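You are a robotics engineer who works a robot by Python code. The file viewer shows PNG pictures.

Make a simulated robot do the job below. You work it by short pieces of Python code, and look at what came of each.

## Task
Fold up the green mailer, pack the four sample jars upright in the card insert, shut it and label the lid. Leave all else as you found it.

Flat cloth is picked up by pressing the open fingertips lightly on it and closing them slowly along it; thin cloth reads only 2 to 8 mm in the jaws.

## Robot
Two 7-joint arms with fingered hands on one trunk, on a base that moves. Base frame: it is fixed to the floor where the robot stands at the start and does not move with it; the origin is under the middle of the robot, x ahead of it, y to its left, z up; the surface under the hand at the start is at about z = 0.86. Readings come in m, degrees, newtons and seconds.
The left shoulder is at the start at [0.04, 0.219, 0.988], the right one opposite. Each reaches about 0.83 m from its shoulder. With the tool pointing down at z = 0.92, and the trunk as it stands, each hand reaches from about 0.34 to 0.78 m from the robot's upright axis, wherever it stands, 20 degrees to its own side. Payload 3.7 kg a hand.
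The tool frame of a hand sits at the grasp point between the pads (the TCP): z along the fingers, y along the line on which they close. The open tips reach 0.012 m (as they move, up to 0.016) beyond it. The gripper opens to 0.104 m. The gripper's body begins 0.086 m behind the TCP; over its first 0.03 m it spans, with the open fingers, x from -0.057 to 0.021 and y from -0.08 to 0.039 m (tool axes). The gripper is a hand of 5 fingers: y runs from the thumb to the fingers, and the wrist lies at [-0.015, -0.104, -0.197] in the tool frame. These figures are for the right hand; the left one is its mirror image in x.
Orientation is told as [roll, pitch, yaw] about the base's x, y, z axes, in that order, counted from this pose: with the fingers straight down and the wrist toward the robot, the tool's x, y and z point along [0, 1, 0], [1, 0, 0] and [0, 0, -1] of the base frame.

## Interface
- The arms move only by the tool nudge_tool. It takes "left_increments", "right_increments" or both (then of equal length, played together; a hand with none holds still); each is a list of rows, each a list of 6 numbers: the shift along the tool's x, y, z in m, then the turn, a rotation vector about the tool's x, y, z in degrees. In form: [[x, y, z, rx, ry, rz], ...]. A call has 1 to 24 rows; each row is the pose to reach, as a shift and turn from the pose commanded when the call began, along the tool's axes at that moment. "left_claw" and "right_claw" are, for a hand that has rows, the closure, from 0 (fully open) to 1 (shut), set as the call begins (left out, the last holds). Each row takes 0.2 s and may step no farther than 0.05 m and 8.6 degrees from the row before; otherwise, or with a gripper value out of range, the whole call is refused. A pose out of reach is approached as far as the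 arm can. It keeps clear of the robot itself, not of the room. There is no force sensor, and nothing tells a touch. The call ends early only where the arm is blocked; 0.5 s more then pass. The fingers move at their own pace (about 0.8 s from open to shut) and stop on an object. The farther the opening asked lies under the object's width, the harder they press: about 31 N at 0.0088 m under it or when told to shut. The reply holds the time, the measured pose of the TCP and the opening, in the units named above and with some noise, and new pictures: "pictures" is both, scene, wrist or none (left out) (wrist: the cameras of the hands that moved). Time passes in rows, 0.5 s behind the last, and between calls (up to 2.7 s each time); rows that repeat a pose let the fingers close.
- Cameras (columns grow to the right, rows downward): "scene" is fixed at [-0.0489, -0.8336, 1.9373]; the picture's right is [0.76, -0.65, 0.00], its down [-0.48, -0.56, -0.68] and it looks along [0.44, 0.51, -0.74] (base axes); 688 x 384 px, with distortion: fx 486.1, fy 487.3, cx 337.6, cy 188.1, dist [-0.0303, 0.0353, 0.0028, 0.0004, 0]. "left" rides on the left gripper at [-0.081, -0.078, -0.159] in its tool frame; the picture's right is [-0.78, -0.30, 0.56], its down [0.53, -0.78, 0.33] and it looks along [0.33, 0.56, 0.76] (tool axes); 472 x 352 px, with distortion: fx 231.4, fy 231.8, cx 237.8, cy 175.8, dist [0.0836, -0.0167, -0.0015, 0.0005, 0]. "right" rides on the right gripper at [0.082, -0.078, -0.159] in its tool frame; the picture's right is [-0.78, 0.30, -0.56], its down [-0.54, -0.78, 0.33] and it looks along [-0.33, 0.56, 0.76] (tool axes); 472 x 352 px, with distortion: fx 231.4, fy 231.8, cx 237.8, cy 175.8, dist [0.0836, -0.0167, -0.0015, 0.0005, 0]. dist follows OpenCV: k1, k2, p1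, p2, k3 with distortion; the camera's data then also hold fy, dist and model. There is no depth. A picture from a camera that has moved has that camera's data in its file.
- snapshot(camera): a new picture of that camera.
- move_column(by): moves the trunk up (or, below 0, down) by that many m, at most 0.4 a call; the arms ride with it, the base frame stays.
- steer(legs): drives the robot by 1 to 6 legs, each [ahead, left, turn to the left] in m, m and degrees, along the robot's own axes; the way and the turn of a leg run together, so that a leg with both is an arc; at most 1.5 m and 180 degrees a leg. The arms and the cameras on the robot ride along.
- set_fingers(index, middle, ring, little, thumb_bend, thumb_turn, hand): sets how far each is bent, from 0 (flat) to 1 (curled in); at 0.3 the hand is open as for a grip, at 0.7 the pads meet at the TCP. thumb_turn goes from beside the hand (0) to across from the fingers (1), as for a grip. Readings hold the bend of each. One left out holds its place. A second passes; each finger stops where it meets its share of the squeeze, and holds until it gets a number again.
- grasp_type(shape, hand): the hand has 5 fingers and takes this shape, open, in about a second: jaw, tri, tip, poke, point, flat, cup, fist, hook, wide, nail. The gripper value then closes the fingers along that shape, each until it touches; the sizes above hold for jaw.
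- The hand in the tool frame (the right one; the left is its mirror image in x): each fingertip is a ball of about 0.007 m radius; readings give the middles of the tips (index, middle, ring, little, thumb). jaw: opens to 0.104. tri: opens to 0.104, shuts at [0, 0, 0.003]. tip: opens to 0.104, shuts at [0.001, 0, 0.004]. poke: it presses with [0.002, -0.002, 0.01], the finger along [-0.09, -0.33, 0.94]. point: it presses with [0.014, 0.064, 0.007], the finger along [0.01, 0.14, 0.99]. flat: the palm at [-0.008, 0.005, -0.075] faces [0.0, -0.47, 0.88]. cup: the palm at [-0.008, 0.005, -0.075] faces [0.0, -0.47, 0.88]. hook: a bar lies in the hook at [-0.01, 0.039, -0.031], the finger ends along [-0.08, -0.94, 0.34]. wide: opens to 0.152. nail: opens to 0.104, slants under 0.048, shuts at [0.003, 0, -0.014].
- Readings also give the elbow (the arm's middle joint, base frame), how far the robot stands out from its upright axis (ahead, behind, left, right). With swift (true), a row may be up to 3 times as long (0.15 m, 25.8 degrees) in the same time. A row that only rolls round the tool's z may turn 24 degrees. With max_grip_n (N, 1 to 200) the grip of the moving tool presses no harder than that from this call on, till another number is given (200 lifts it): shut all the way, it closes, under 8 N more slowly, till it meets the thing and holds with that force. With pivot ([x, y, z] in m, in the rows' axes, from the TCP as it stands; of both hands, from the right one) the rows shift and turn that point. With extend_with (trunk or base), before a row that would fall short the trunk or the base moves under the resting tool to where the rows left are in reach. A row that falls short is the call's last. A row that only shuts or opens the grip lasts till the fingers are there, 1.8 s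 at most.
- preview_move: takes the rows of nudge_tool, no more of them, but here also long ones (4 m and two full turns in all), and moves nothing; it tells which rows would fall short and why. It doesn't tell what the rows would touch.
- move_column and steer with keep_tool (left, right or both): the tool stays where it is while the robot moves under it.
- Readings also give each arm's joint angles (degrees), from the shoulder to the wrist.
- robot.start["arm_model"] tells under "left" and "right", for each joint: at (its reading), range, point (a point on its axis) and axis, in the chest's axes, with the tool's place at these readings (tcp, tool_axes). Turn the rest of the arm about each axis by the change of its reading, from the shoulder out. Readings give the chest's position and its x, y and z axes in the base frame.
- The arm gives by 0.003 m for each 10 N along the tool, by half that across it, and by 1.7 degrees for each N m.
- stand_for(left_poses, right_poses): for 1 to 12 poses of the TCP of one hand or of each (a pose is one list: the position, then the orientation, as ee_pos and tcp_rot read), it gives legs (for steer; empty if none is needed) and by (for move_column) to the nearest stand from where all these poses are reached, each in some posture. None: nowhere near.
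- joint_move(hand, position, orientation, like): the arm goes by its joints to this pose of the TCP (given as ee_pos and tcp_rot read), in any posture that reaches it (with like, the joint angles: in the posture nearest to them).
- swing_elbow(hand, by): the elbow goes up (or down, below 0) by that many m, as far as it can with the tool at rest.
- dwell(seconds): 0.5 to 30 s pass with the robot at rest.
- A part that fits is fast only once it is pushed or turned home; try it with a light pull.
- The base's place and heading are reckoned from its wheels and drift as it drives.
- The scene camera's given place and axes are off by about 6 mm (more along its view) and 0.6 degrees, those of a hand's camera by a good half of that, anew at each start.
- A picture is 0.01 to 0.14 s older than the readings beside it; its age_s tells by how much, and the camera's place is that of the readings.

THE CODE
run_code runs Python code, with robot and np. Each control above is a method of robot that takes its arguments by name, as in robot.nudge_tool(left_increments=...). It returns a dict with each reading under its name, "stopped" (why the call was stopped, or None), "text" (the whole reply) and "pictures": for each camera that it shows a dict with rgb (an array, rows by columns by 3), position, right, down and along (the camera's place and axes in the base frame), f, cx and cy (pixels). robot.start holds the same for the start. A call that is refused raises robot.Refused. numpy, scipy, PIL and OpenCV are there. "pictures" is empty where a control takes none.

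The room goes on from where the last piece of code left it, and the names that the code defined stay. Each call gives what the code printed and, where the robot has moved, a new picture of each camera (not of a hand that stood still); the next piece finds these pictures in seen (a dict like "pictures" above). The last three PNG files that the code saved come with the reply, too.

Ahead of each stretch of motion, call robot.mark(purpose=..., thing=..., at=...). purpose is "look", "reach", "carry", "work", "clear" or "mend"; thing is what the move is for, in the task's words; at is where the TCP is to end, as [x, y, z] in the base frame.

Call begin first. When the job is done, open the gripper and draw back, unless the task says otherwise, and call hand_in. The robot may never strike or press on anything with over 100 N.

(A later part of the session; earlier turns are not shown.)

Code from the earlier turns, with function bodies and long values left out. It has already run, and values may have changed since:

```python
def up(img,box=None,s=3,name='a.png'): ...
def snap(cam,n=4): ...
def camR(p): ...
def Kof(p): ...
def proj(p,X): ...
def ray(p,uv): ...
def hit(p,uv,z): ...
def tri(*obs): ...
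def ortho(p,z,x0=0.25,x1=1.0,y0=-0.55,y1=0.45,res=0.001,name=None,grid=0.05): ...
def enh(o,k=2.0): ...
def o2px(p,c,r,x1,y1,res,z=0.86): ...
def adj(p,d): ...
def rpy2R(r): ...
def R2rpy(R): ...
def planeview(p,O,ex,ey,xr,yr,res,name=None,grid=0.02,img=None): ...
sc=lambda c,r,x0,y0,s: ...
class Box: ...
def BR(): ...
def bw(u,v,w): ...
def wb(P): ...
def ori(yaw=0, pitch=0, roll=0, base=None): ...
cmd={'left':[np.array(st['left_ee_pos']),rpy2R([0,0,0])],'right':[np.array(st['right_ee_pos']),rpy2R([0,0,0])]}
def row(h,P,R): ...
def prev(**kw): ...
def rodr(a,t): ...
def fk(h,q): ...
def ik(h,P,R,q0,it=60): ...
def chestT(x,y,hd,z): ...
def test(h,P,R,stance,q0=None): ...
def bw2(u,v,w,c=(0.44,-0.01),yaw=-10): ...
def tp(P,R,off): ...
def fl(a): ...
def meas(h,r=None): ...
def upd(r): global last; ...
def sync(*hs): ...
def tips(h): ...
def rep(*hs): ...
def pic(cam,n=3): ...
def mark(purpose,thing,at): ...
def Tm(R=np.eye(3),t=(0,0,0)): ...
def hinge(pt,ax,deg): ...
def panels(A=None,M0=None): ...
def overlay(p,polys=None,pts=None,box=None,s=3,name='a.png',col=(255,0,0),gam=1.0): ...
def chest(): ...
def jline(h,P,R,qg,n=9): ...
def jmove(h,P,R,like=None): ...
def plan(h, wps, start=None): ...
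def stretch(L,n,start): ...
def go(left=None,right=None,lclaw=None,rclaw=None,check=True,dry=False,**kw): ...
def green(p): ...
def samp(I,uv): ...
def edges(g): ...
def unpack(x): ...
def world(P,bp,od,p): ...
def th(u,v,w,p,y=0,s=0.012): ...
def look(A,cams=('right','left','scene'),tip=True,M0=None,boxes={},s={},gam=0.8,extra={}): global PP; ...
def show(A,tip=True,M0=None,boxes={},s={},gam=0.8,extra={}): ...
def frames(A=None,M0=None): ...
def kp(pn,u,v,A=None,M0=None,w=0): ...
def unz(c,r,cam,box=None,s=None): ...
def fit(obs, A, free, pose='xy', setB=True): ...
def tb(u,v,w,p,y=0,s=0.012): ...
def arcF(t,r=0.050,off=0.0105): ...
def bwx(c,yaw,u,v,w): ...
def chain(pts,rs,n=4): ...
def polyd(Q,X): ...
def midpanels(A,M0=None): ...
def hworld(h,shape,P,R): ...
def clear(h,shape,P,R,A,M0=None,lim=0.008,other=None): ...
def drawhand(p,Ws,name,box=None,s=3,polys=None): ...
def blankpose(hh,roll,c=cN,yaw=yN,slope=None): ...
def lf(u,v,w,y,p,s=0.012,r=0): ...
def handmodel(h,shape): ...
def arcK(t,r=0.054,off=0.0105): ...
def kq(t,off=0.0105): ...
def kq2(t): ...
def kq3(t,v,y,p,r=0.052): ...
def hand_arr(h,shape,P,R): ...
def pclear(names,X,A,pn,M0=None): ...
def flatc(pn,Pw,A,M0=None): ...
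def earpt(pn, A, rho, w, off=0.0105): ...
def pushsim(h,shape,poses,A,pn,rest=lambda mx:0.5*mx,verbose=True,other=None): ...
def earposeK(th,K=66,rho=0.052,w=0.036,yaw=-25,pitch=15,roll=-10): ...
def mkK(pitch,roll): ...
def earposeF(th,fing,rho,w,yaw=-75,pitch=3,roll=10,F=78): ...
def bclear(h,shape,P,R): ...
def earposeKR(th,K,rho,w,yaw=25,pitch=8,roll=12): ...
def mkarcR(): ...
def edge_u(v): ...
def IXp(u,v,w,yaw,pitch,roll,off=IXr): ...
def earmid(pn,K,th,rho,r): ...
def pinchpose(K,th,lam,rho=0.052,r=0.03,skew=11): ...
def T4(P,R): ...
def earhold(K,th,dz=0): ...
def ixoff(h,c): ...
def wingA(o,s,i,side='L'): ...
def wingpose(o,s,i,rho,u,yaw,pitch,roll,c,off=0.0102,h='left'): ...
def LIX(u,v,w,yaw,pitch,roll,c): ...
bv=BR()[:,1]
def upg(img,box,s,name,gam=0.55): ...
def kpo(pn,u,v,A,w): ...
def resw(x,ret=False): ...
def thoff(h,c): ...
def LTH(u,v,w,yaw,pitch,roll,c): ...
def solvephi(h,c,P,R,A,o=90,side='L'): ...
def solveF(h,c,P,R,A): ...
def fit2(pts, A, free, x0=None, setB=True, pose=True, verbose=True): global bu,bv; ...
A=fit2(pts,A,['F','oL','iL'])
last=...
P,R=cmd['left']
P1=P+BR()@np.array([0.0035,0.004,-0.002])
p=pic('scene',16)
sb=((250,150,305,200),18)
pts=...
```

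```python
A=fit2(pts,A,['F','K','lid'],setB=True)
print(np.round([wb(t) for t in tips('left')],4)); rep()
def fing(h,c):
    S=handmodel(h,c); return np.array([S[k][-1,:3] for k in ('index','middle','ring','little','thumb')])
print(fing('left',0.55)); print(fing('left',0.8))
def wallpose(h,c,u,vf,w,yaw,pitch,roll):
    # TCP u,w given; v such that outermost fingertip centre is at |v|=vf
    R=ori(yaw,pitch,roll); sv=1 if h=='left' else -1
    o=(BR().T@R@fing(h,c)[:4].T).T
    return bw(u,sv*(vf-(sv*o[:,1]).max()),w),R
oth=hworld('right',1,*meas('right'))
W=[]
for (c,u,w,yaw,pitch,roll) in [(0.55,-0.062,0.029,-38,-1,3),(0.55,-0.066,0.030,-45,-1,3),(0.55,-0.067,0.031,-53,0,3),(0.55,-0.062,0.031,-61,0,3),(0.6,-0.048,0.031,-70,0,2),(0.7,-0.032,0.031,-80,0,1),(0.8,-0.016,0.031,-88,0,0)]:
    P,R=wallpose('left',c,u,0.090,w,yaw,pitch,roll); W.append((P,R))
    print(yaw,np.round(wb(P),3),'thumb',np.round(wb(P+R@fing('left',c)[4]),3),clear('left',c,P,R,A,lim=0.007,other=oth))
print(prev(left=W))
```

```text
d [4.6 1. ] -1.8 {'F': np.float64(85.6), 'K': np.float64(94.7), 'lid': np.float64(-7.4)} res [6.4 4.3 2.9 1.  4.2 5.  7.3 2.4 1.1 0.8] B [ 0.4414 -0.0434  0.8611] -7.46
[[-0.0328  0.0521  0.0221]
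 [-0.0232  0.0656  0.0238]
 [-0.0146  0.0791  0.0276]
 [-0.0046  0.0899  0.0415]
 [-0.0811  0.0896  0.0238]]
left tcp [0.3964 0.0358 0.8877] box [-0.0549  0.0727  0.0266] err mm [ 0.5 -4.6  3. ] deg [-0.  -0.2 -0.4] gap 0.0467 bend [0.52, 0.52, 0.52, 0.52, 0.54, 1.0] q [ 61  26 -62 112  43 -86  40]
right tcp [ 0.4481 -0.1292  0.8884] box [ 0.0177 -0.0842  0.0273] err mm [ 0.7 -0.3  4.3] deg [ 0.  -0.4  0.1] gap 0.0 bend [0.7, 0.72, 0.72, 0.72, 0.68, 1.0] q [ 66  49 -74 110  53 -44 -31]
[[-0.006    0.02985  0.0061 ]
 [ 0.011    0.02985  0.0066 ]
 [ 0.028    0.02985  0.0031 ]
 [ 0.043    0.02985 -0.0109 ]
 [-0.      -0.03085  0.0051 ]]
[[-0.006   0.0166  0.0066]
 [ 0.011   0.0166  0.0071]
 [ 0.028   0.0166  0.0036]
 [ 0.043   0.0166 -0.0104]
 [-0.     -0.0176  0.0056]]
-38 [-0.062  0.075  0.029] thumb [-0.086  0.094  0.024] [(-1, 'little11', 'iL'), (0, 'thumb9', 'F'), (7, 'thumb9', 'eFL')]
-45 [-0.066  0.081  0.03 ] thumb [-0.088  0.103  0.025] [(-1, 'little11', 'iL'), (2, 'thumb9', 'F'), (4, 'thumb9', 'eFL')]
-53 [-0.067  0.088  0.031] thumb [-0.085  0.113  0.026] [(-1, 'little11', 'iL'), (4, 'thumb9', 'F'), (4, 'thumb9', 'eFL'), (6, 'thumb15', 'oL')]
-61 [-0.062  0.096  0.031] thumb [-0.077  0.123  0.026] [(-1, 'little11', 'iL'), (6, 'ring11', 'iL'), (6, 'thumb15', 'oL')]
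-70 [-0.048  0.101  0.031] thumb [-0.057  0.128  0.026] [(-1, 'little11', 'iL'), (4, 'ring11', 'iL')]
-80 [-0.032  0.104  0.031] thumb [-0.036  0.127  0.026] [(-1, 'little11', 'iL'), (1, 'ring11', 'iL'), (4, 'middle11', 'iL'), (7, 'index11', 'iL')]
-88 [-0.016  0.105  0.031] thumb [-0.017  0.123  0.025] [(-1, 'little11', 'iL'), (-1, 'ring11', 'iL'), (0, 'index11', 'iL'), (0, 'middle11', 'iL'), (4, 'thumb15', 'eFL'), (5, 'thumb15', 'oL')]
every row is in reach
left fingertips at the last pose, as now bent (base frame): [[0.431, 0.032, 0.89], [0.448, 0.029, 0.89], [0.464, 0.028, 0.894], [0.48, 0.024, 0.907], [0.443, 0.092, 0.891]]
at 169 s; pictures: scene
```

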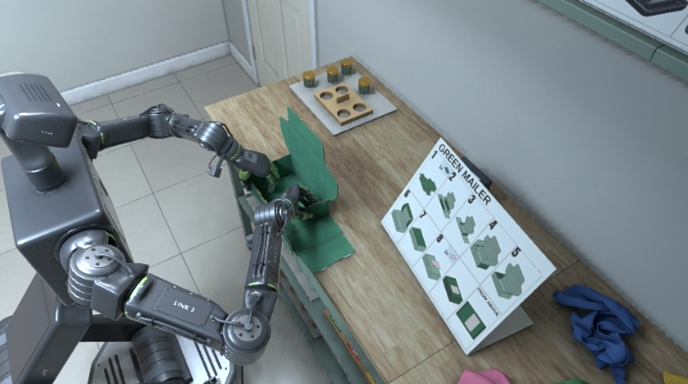

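```python
eL=BR()@np.array([0.0005,-0.0035,0.0025])
W=[]
for (u,w,yaw,pitch,roll) in [(-0.063,0.029,-38,-1,3),(-0.068,0.030,-45,-1,3),(-0.069,0.031,-53,0,3),(-0.064,0.031,-61,0,3),(-0.049,0.032,-70,0,2),(-0.032,0.033,-80,0,1),(-0.014,0.034,-89,0,0)]:
    P,R=wallpose('left',0.55,u,0.089,w,yaw,pitch,roll); W.append((P-eL,R,1))
mark('work','left side wall of the mailer',bw(-0.014,0.104,0.034))
W[-1]=(W[-1][0]-bv*0.003,W[-1][1],1)
go(left=W)
print(np.round([wb(t) for t in tips('left')],4))
look(A)
p=pic('scene',12)
upg(p['rgb'],(250,150,305,200),18,'c.png',0.55)
```

```text
Traceback (most recent call last):
  File "code114", line 7, in <module>
    go(left=W)
    ~~^^^^^^^^
  File "code13", line 41, in go
    r=upd(robot.nudge_tool(**a,**kw))
          ~~~~~~~~~~~~~~~~^^^^^^^^^^
Refused: row 5 steps farther than a row can; nothing moved
at 169 s; pictures: scene
```

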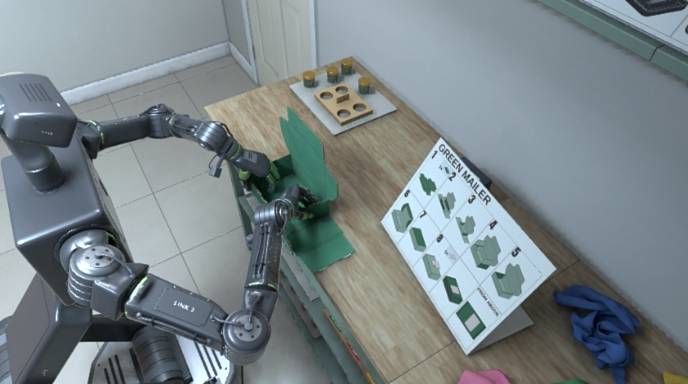

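```python
W=[(P,R) for P,R,_ in W]
go(left=W)
print(np.round([wb(t) for t in tips('left')],4))
look(A)
p=pic('scene',12)
upg(p['rgb'],(250,150,305,200),18,'c.png',0.55)
```

```text
left tcp [0.443 0.075 0.894] box [-0.0138  0.1176  0.0329] err mm [ 0.7 -1.   1.4] deg [-0.1 -0.1 -0.3] gap 0.0467 bend [0.52, 0.52, 0.52, 0.52, 0.53, 1.0] q [ 66  29 -56  83  90 -79 -42]
[[-0.0191  0.0877  0.0291]
 [-0.0025  0.0871  0.03  ]
 [ 0.0151  0.0869  0.0335]
 [ 0.0293  0.0853  0.0459]
 [-0.0142  0.1487  0.0296]]
at 172 s; pictures: scene, left, a.png, b.png, c.png
```

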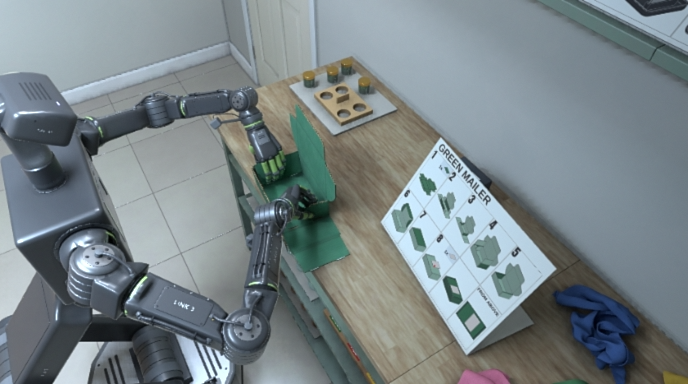

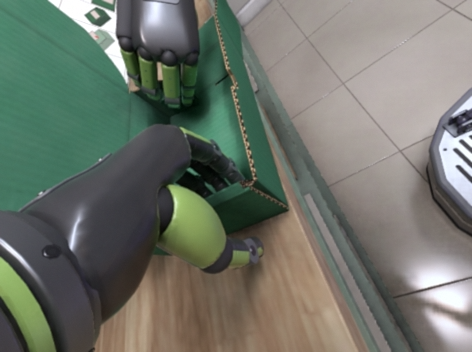

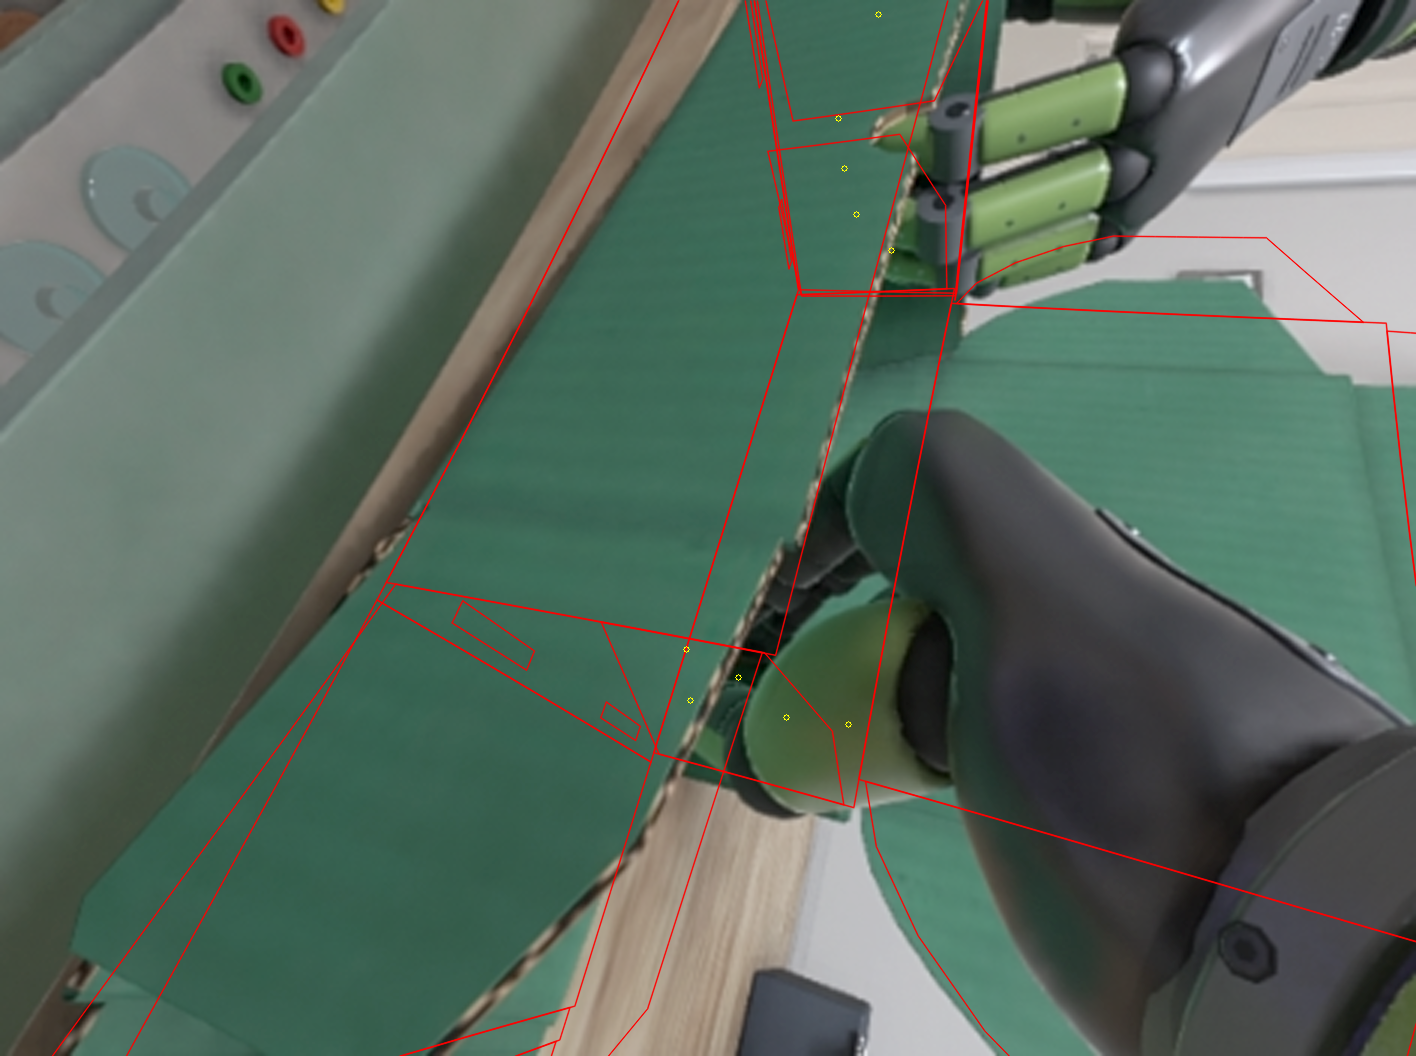

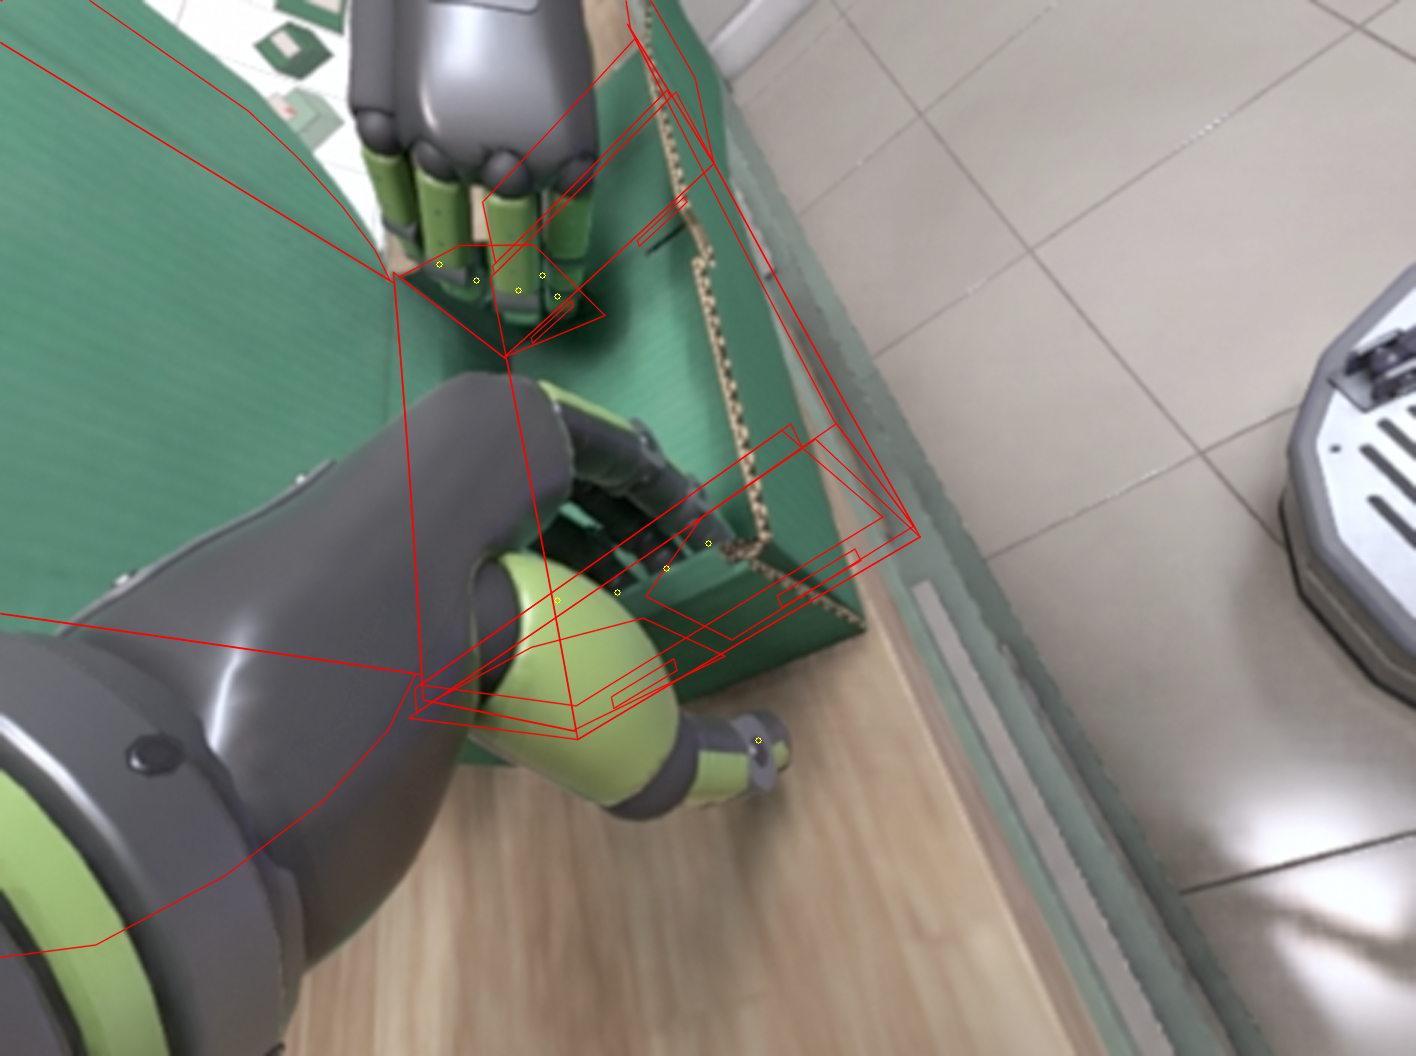

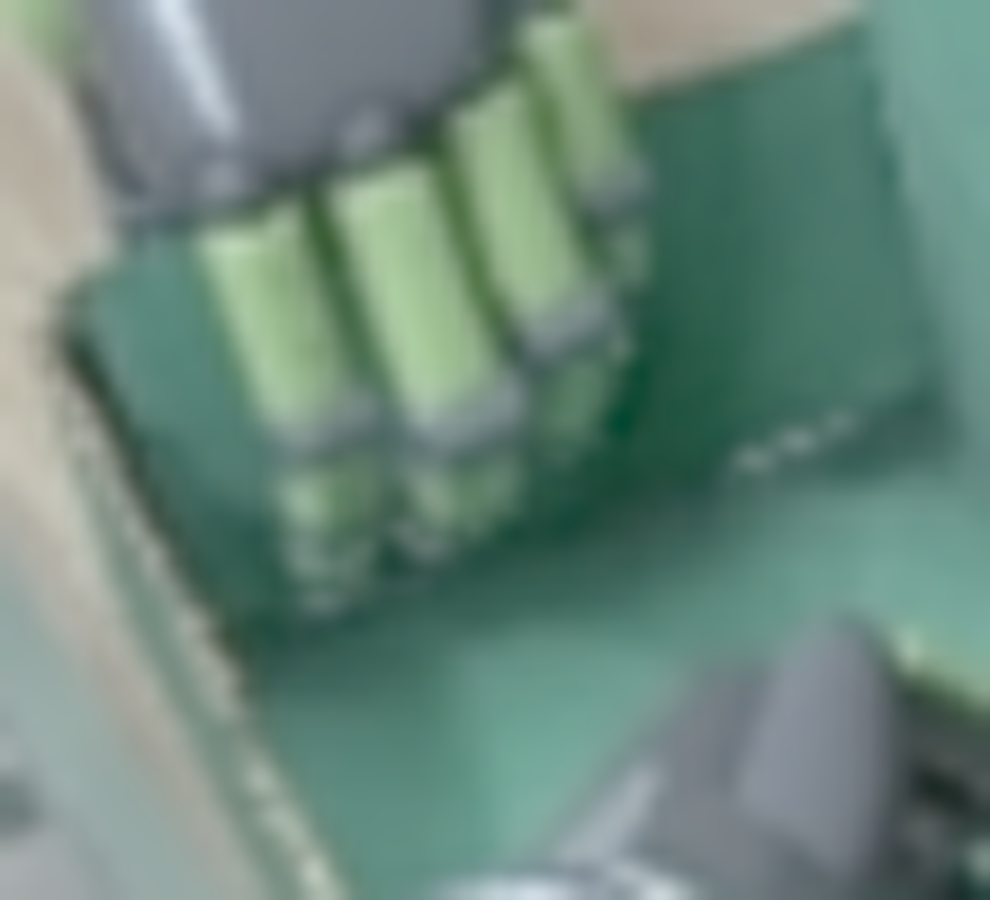

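```python
PP['scene']=p
pts=[('left','F',-0.1383,-0.011,0,(685,203)),('left','F',-0.1383,0.011,0,(697,262)),('left','F',-0.1383,0.1046,0,(766,540)),
('left','base',-0.0715,0.110,-0.002,(866,628)),('left','base',-0.023,-0.1013,0,(647,254)),
('right','F',-0.1383,0.011,0,(935,95)),('right','F',-0.1383,-0.011,0,(915,158)),
('right','F',-0.0715,-0.1046,-0.002,(413,518)),('right','F',-0.1383,-0.1046,0,(783,545)),
('right','lid',0.278,0.0965,0,(1325,375)),('right','K',0.1395,0.0965,0,(962,345)),
('scene','iL',0.0375,0.251,0,(795,445),sb),('scene','oL',0.068,0.176,0,(865,15),sb),('scene','oL',-0.0715,0.176,0,(65,290),sb),('left','oL',-0.0715,0.176,-0.002,(745,562))]
A=fit2(pts,A,['F','K','lid','oL','iL'],setB=True)
print(np.round([wb(t) for t in tips('left')],4)); rep()
show(A,boxes={'scene':(215,120,335,230)},s={'scene':8})
```

```text
d [13.4  2.8] -7.02 {'F': np.float64(83.9), 'K': np.float64(98.3), 'lid': np.float64(-12.6), 'oL': np.float64(88.0), 'iL': np.float64(76.3)} res [1.1 3.4 5.5 1.4 1.8 0.2 1.4 5.9 5.4 6.7 5.6 1.4 0.9 0.5 0.9] B [ 0.4549 -0.0406  0.8611] -14.48
[[-0.0419  0.0786  0.0291]
 [-0.0254  0.0801  0.03  ]
 [-0.0079  0.082   0.0335]
 [ 0.0064  0.0822  0.0459]
 [-0.0445  0.1397  0.0296]]
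left tcp [0.443 0.075 0.894] box [-0.0404  0.1089  0.0329] err mm [ 0.8 -0.9  1.4] deg [-0.1 -0.1 -0.3] gap 0.0467 bend [0.52, 0.52, 0.52, 0.52, 0.53, 1.0] q [ 66  29 -56  83  90 -79 -42]
right tcp [ 0.4483 -0.1295  0.8884] box [ 0.0159 -0.0878  0.0273] err mm [ 1.  -0.5  4.3] deg [-0.  -0.4  0.1] gap 0.0 bend [0.7, 0.72, 0.72, 0.72, 0.68, 1.0] q [ 66  49 -74 110  52 -44 -30]
at 172 s; pictures: a.png, b.png, c.png
```

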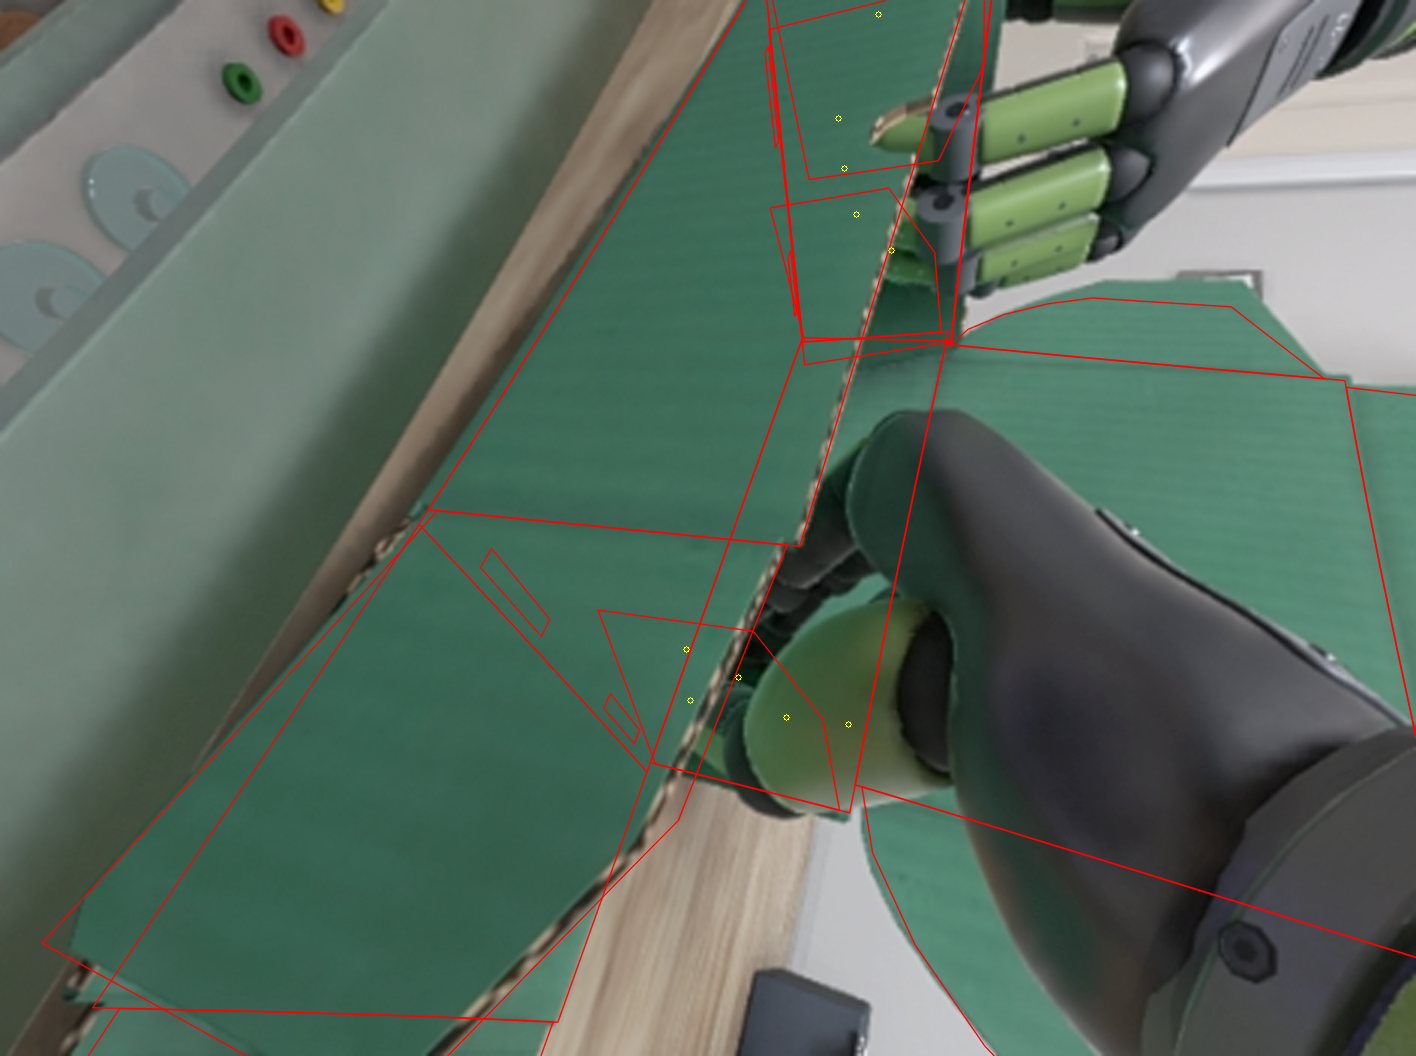

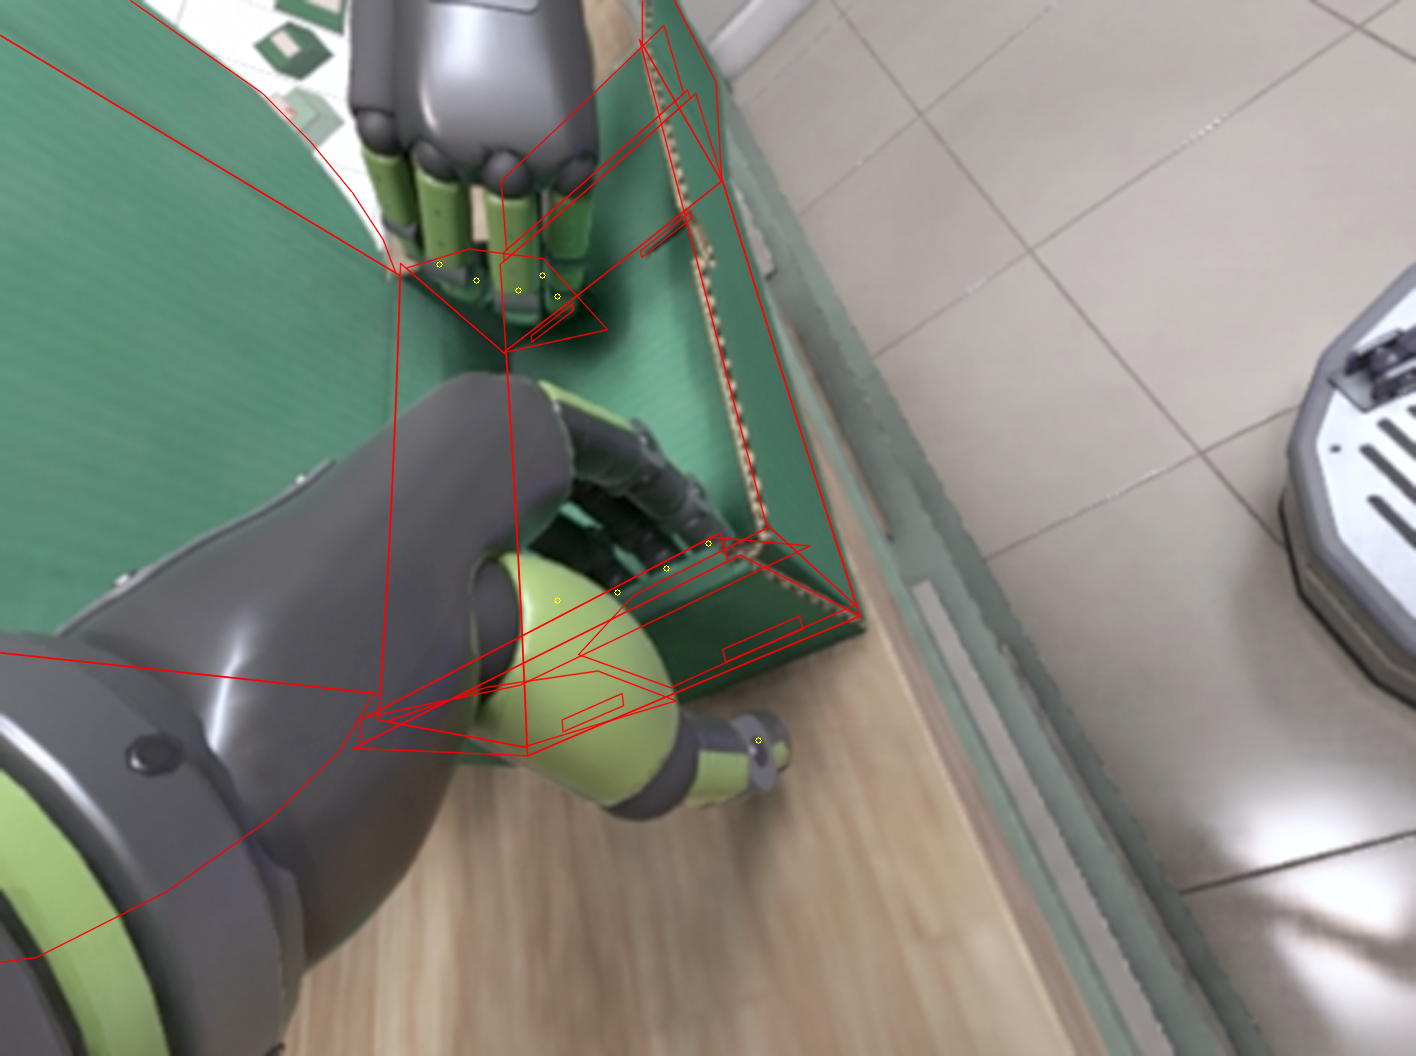

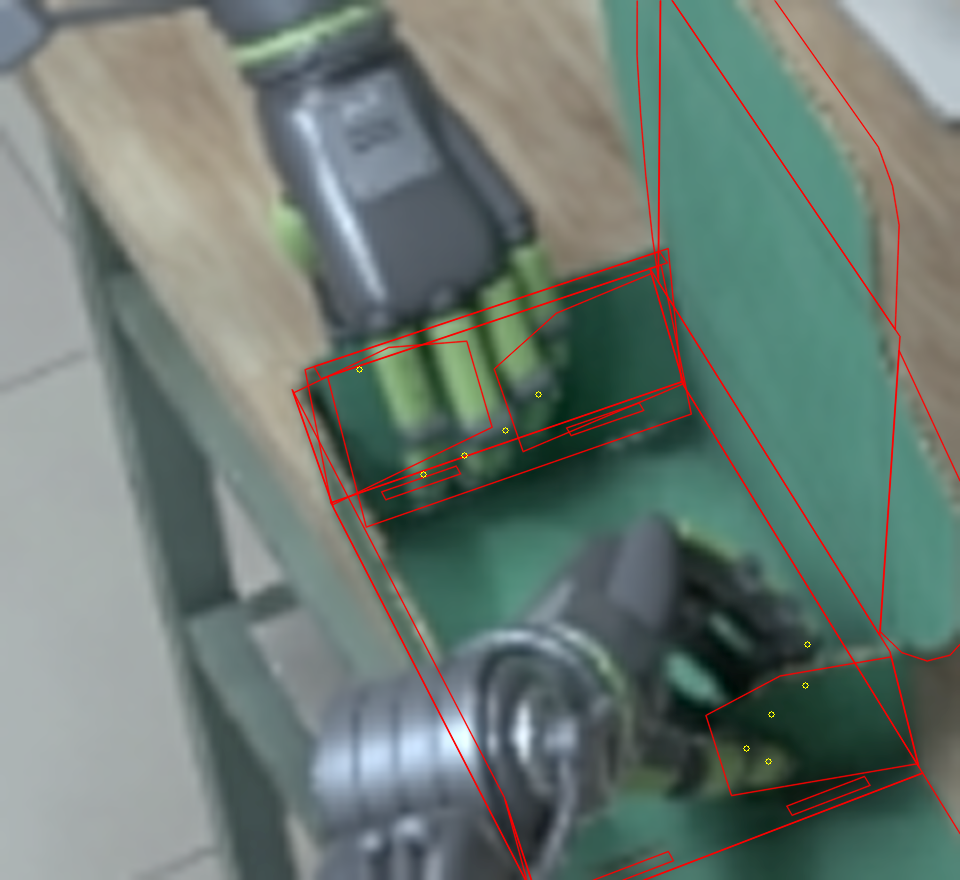

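```python
eL=BR()@np.array([0.0008,-0.001,0.0014])
P1=bw(-0.039,0.1045,0.032)-eL; R1=ori(-89,0,0)
mark('work','left side wall of the mailer',P1)
go(left=[(P1,R1,2),(P1,R1,3)],lclaw=1.0)
print(np.round([wb(t) for t in tips('left')],4))
look(A,boxes={'scene':(215,120,335,230)},s={'scene':8})
p=pic('scene',12)
upg(p['rgb'],(250,150,305,200),18,'c.png',0.55)
```

```text
left tcp [0.4437 0.0713 0.892 ] box [-0.0388  0.1055  0.0309] err mm [1.  0.  0.3] deg [0.1 0.1 0.1] gap 0.028 bend [0.58, 0.55, 0.54, 0.57, 0.63, 1.0] q [ 67  27 -56  78  93 -82 -50]
[[-0.0436  0.0818  0.0278]
 [-0.0268  0.0782  0.0281]
 [-0.0117  0.0777  0.031 ]
 [ 0.0041  0.0802  0.0425]
 [-0.0395  0.1143  0.0301]]
at 174 s; pictures: scene, left, a.png, b.png, c.png
```

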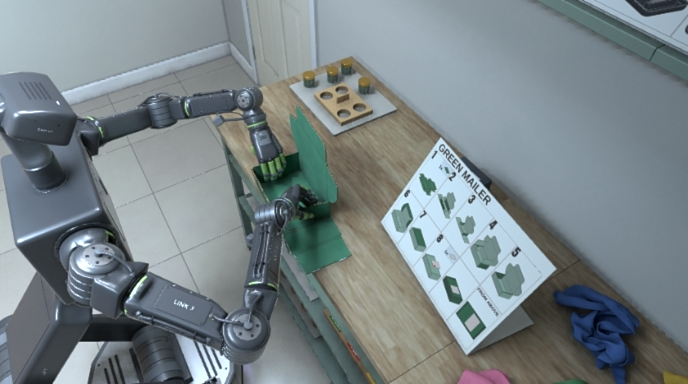

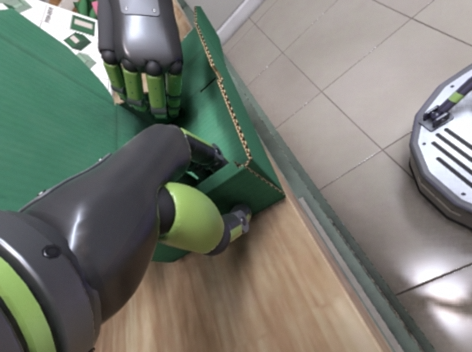

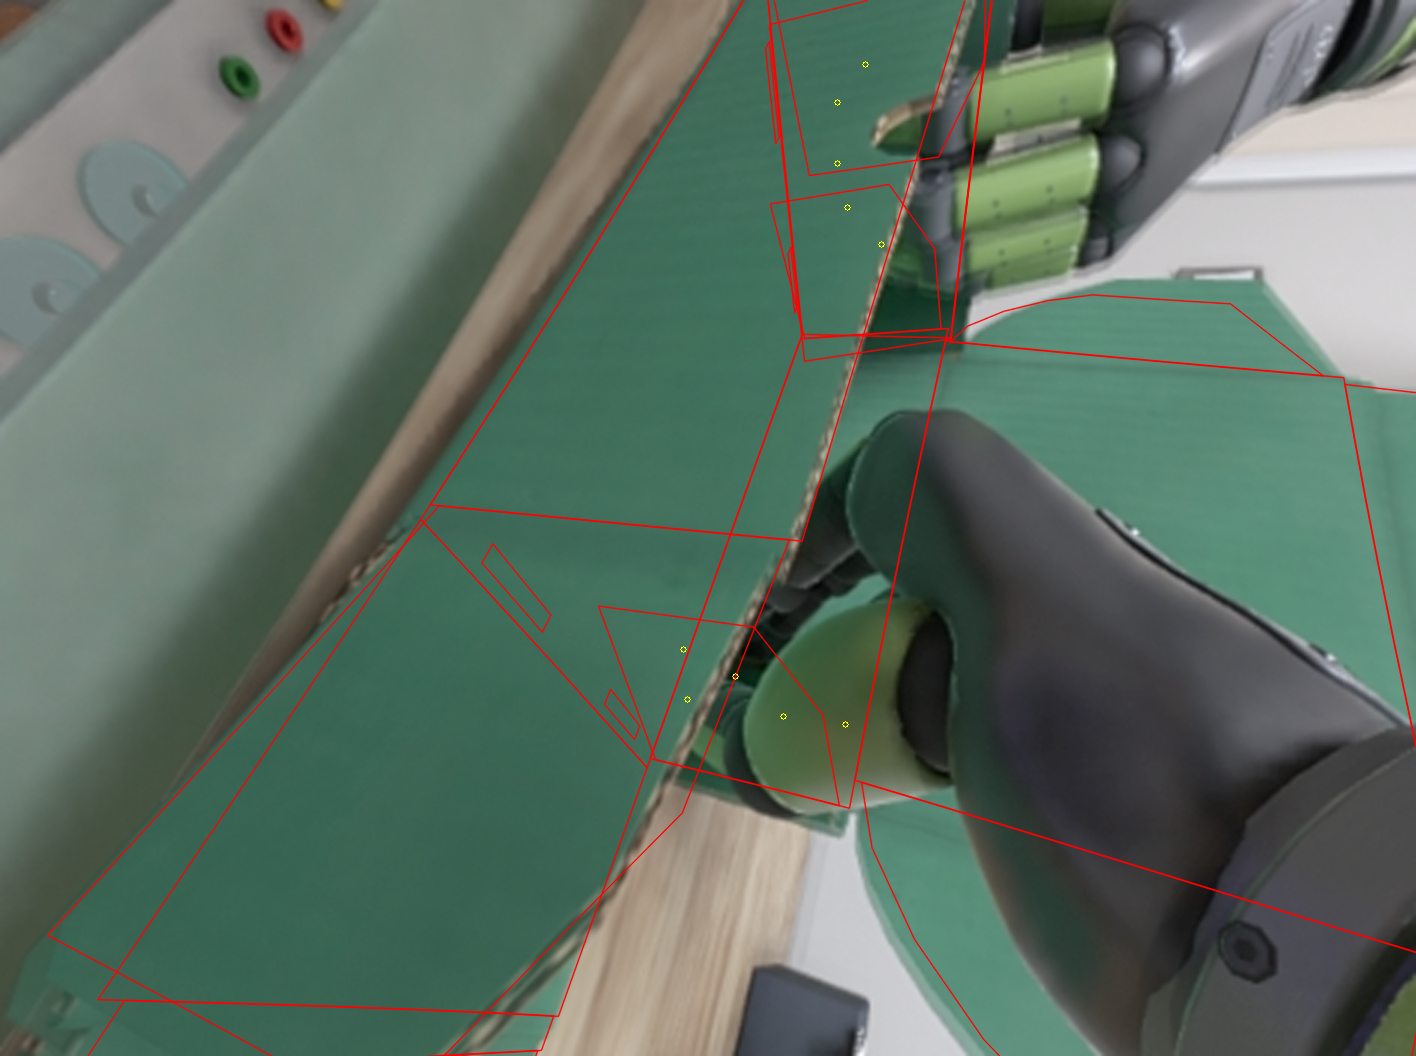

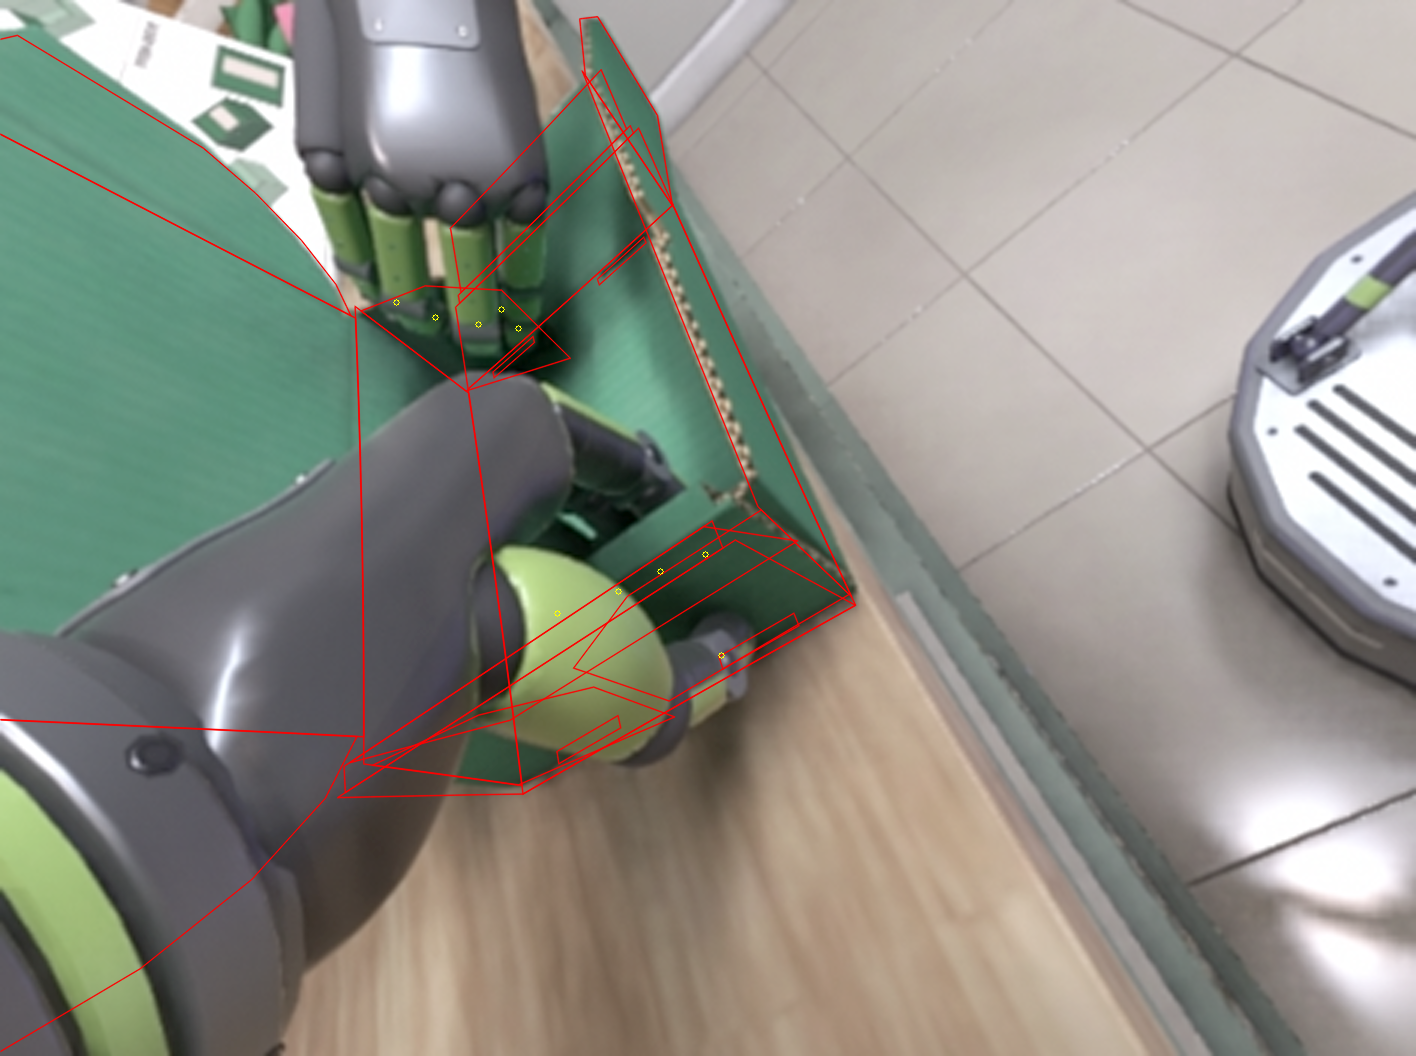

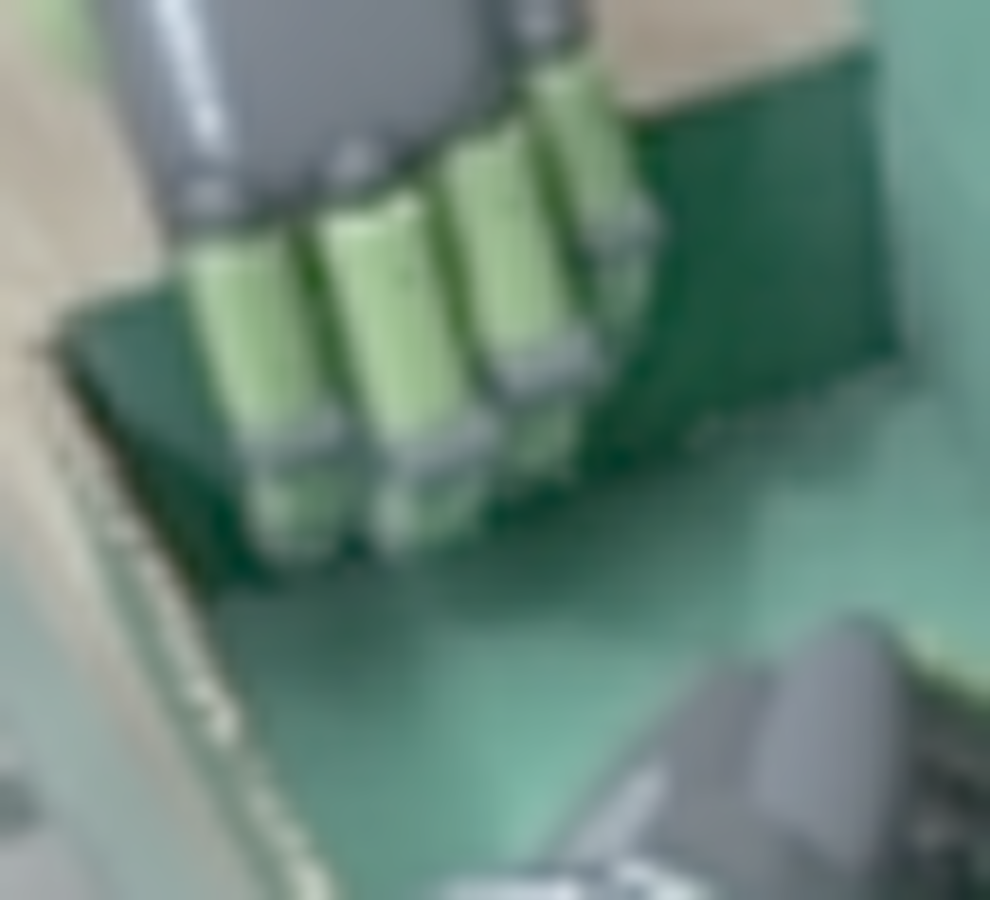

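```python
r=robot.snapshot(camera='left'); print(r['text'][:600]); print([k for k in r.keys()])
look(A,boxes={'scene':(215,120,335,230)},s={'scene':8})
p=pic('scene',12)
upg(p['rgb'],(250,150,305,200),18,'c.png',0.55)
```

```text
taken
['stopped', 'text', 'taken', 'pictures']
at 174 s; pictures: a.png, b.png, c.png
```

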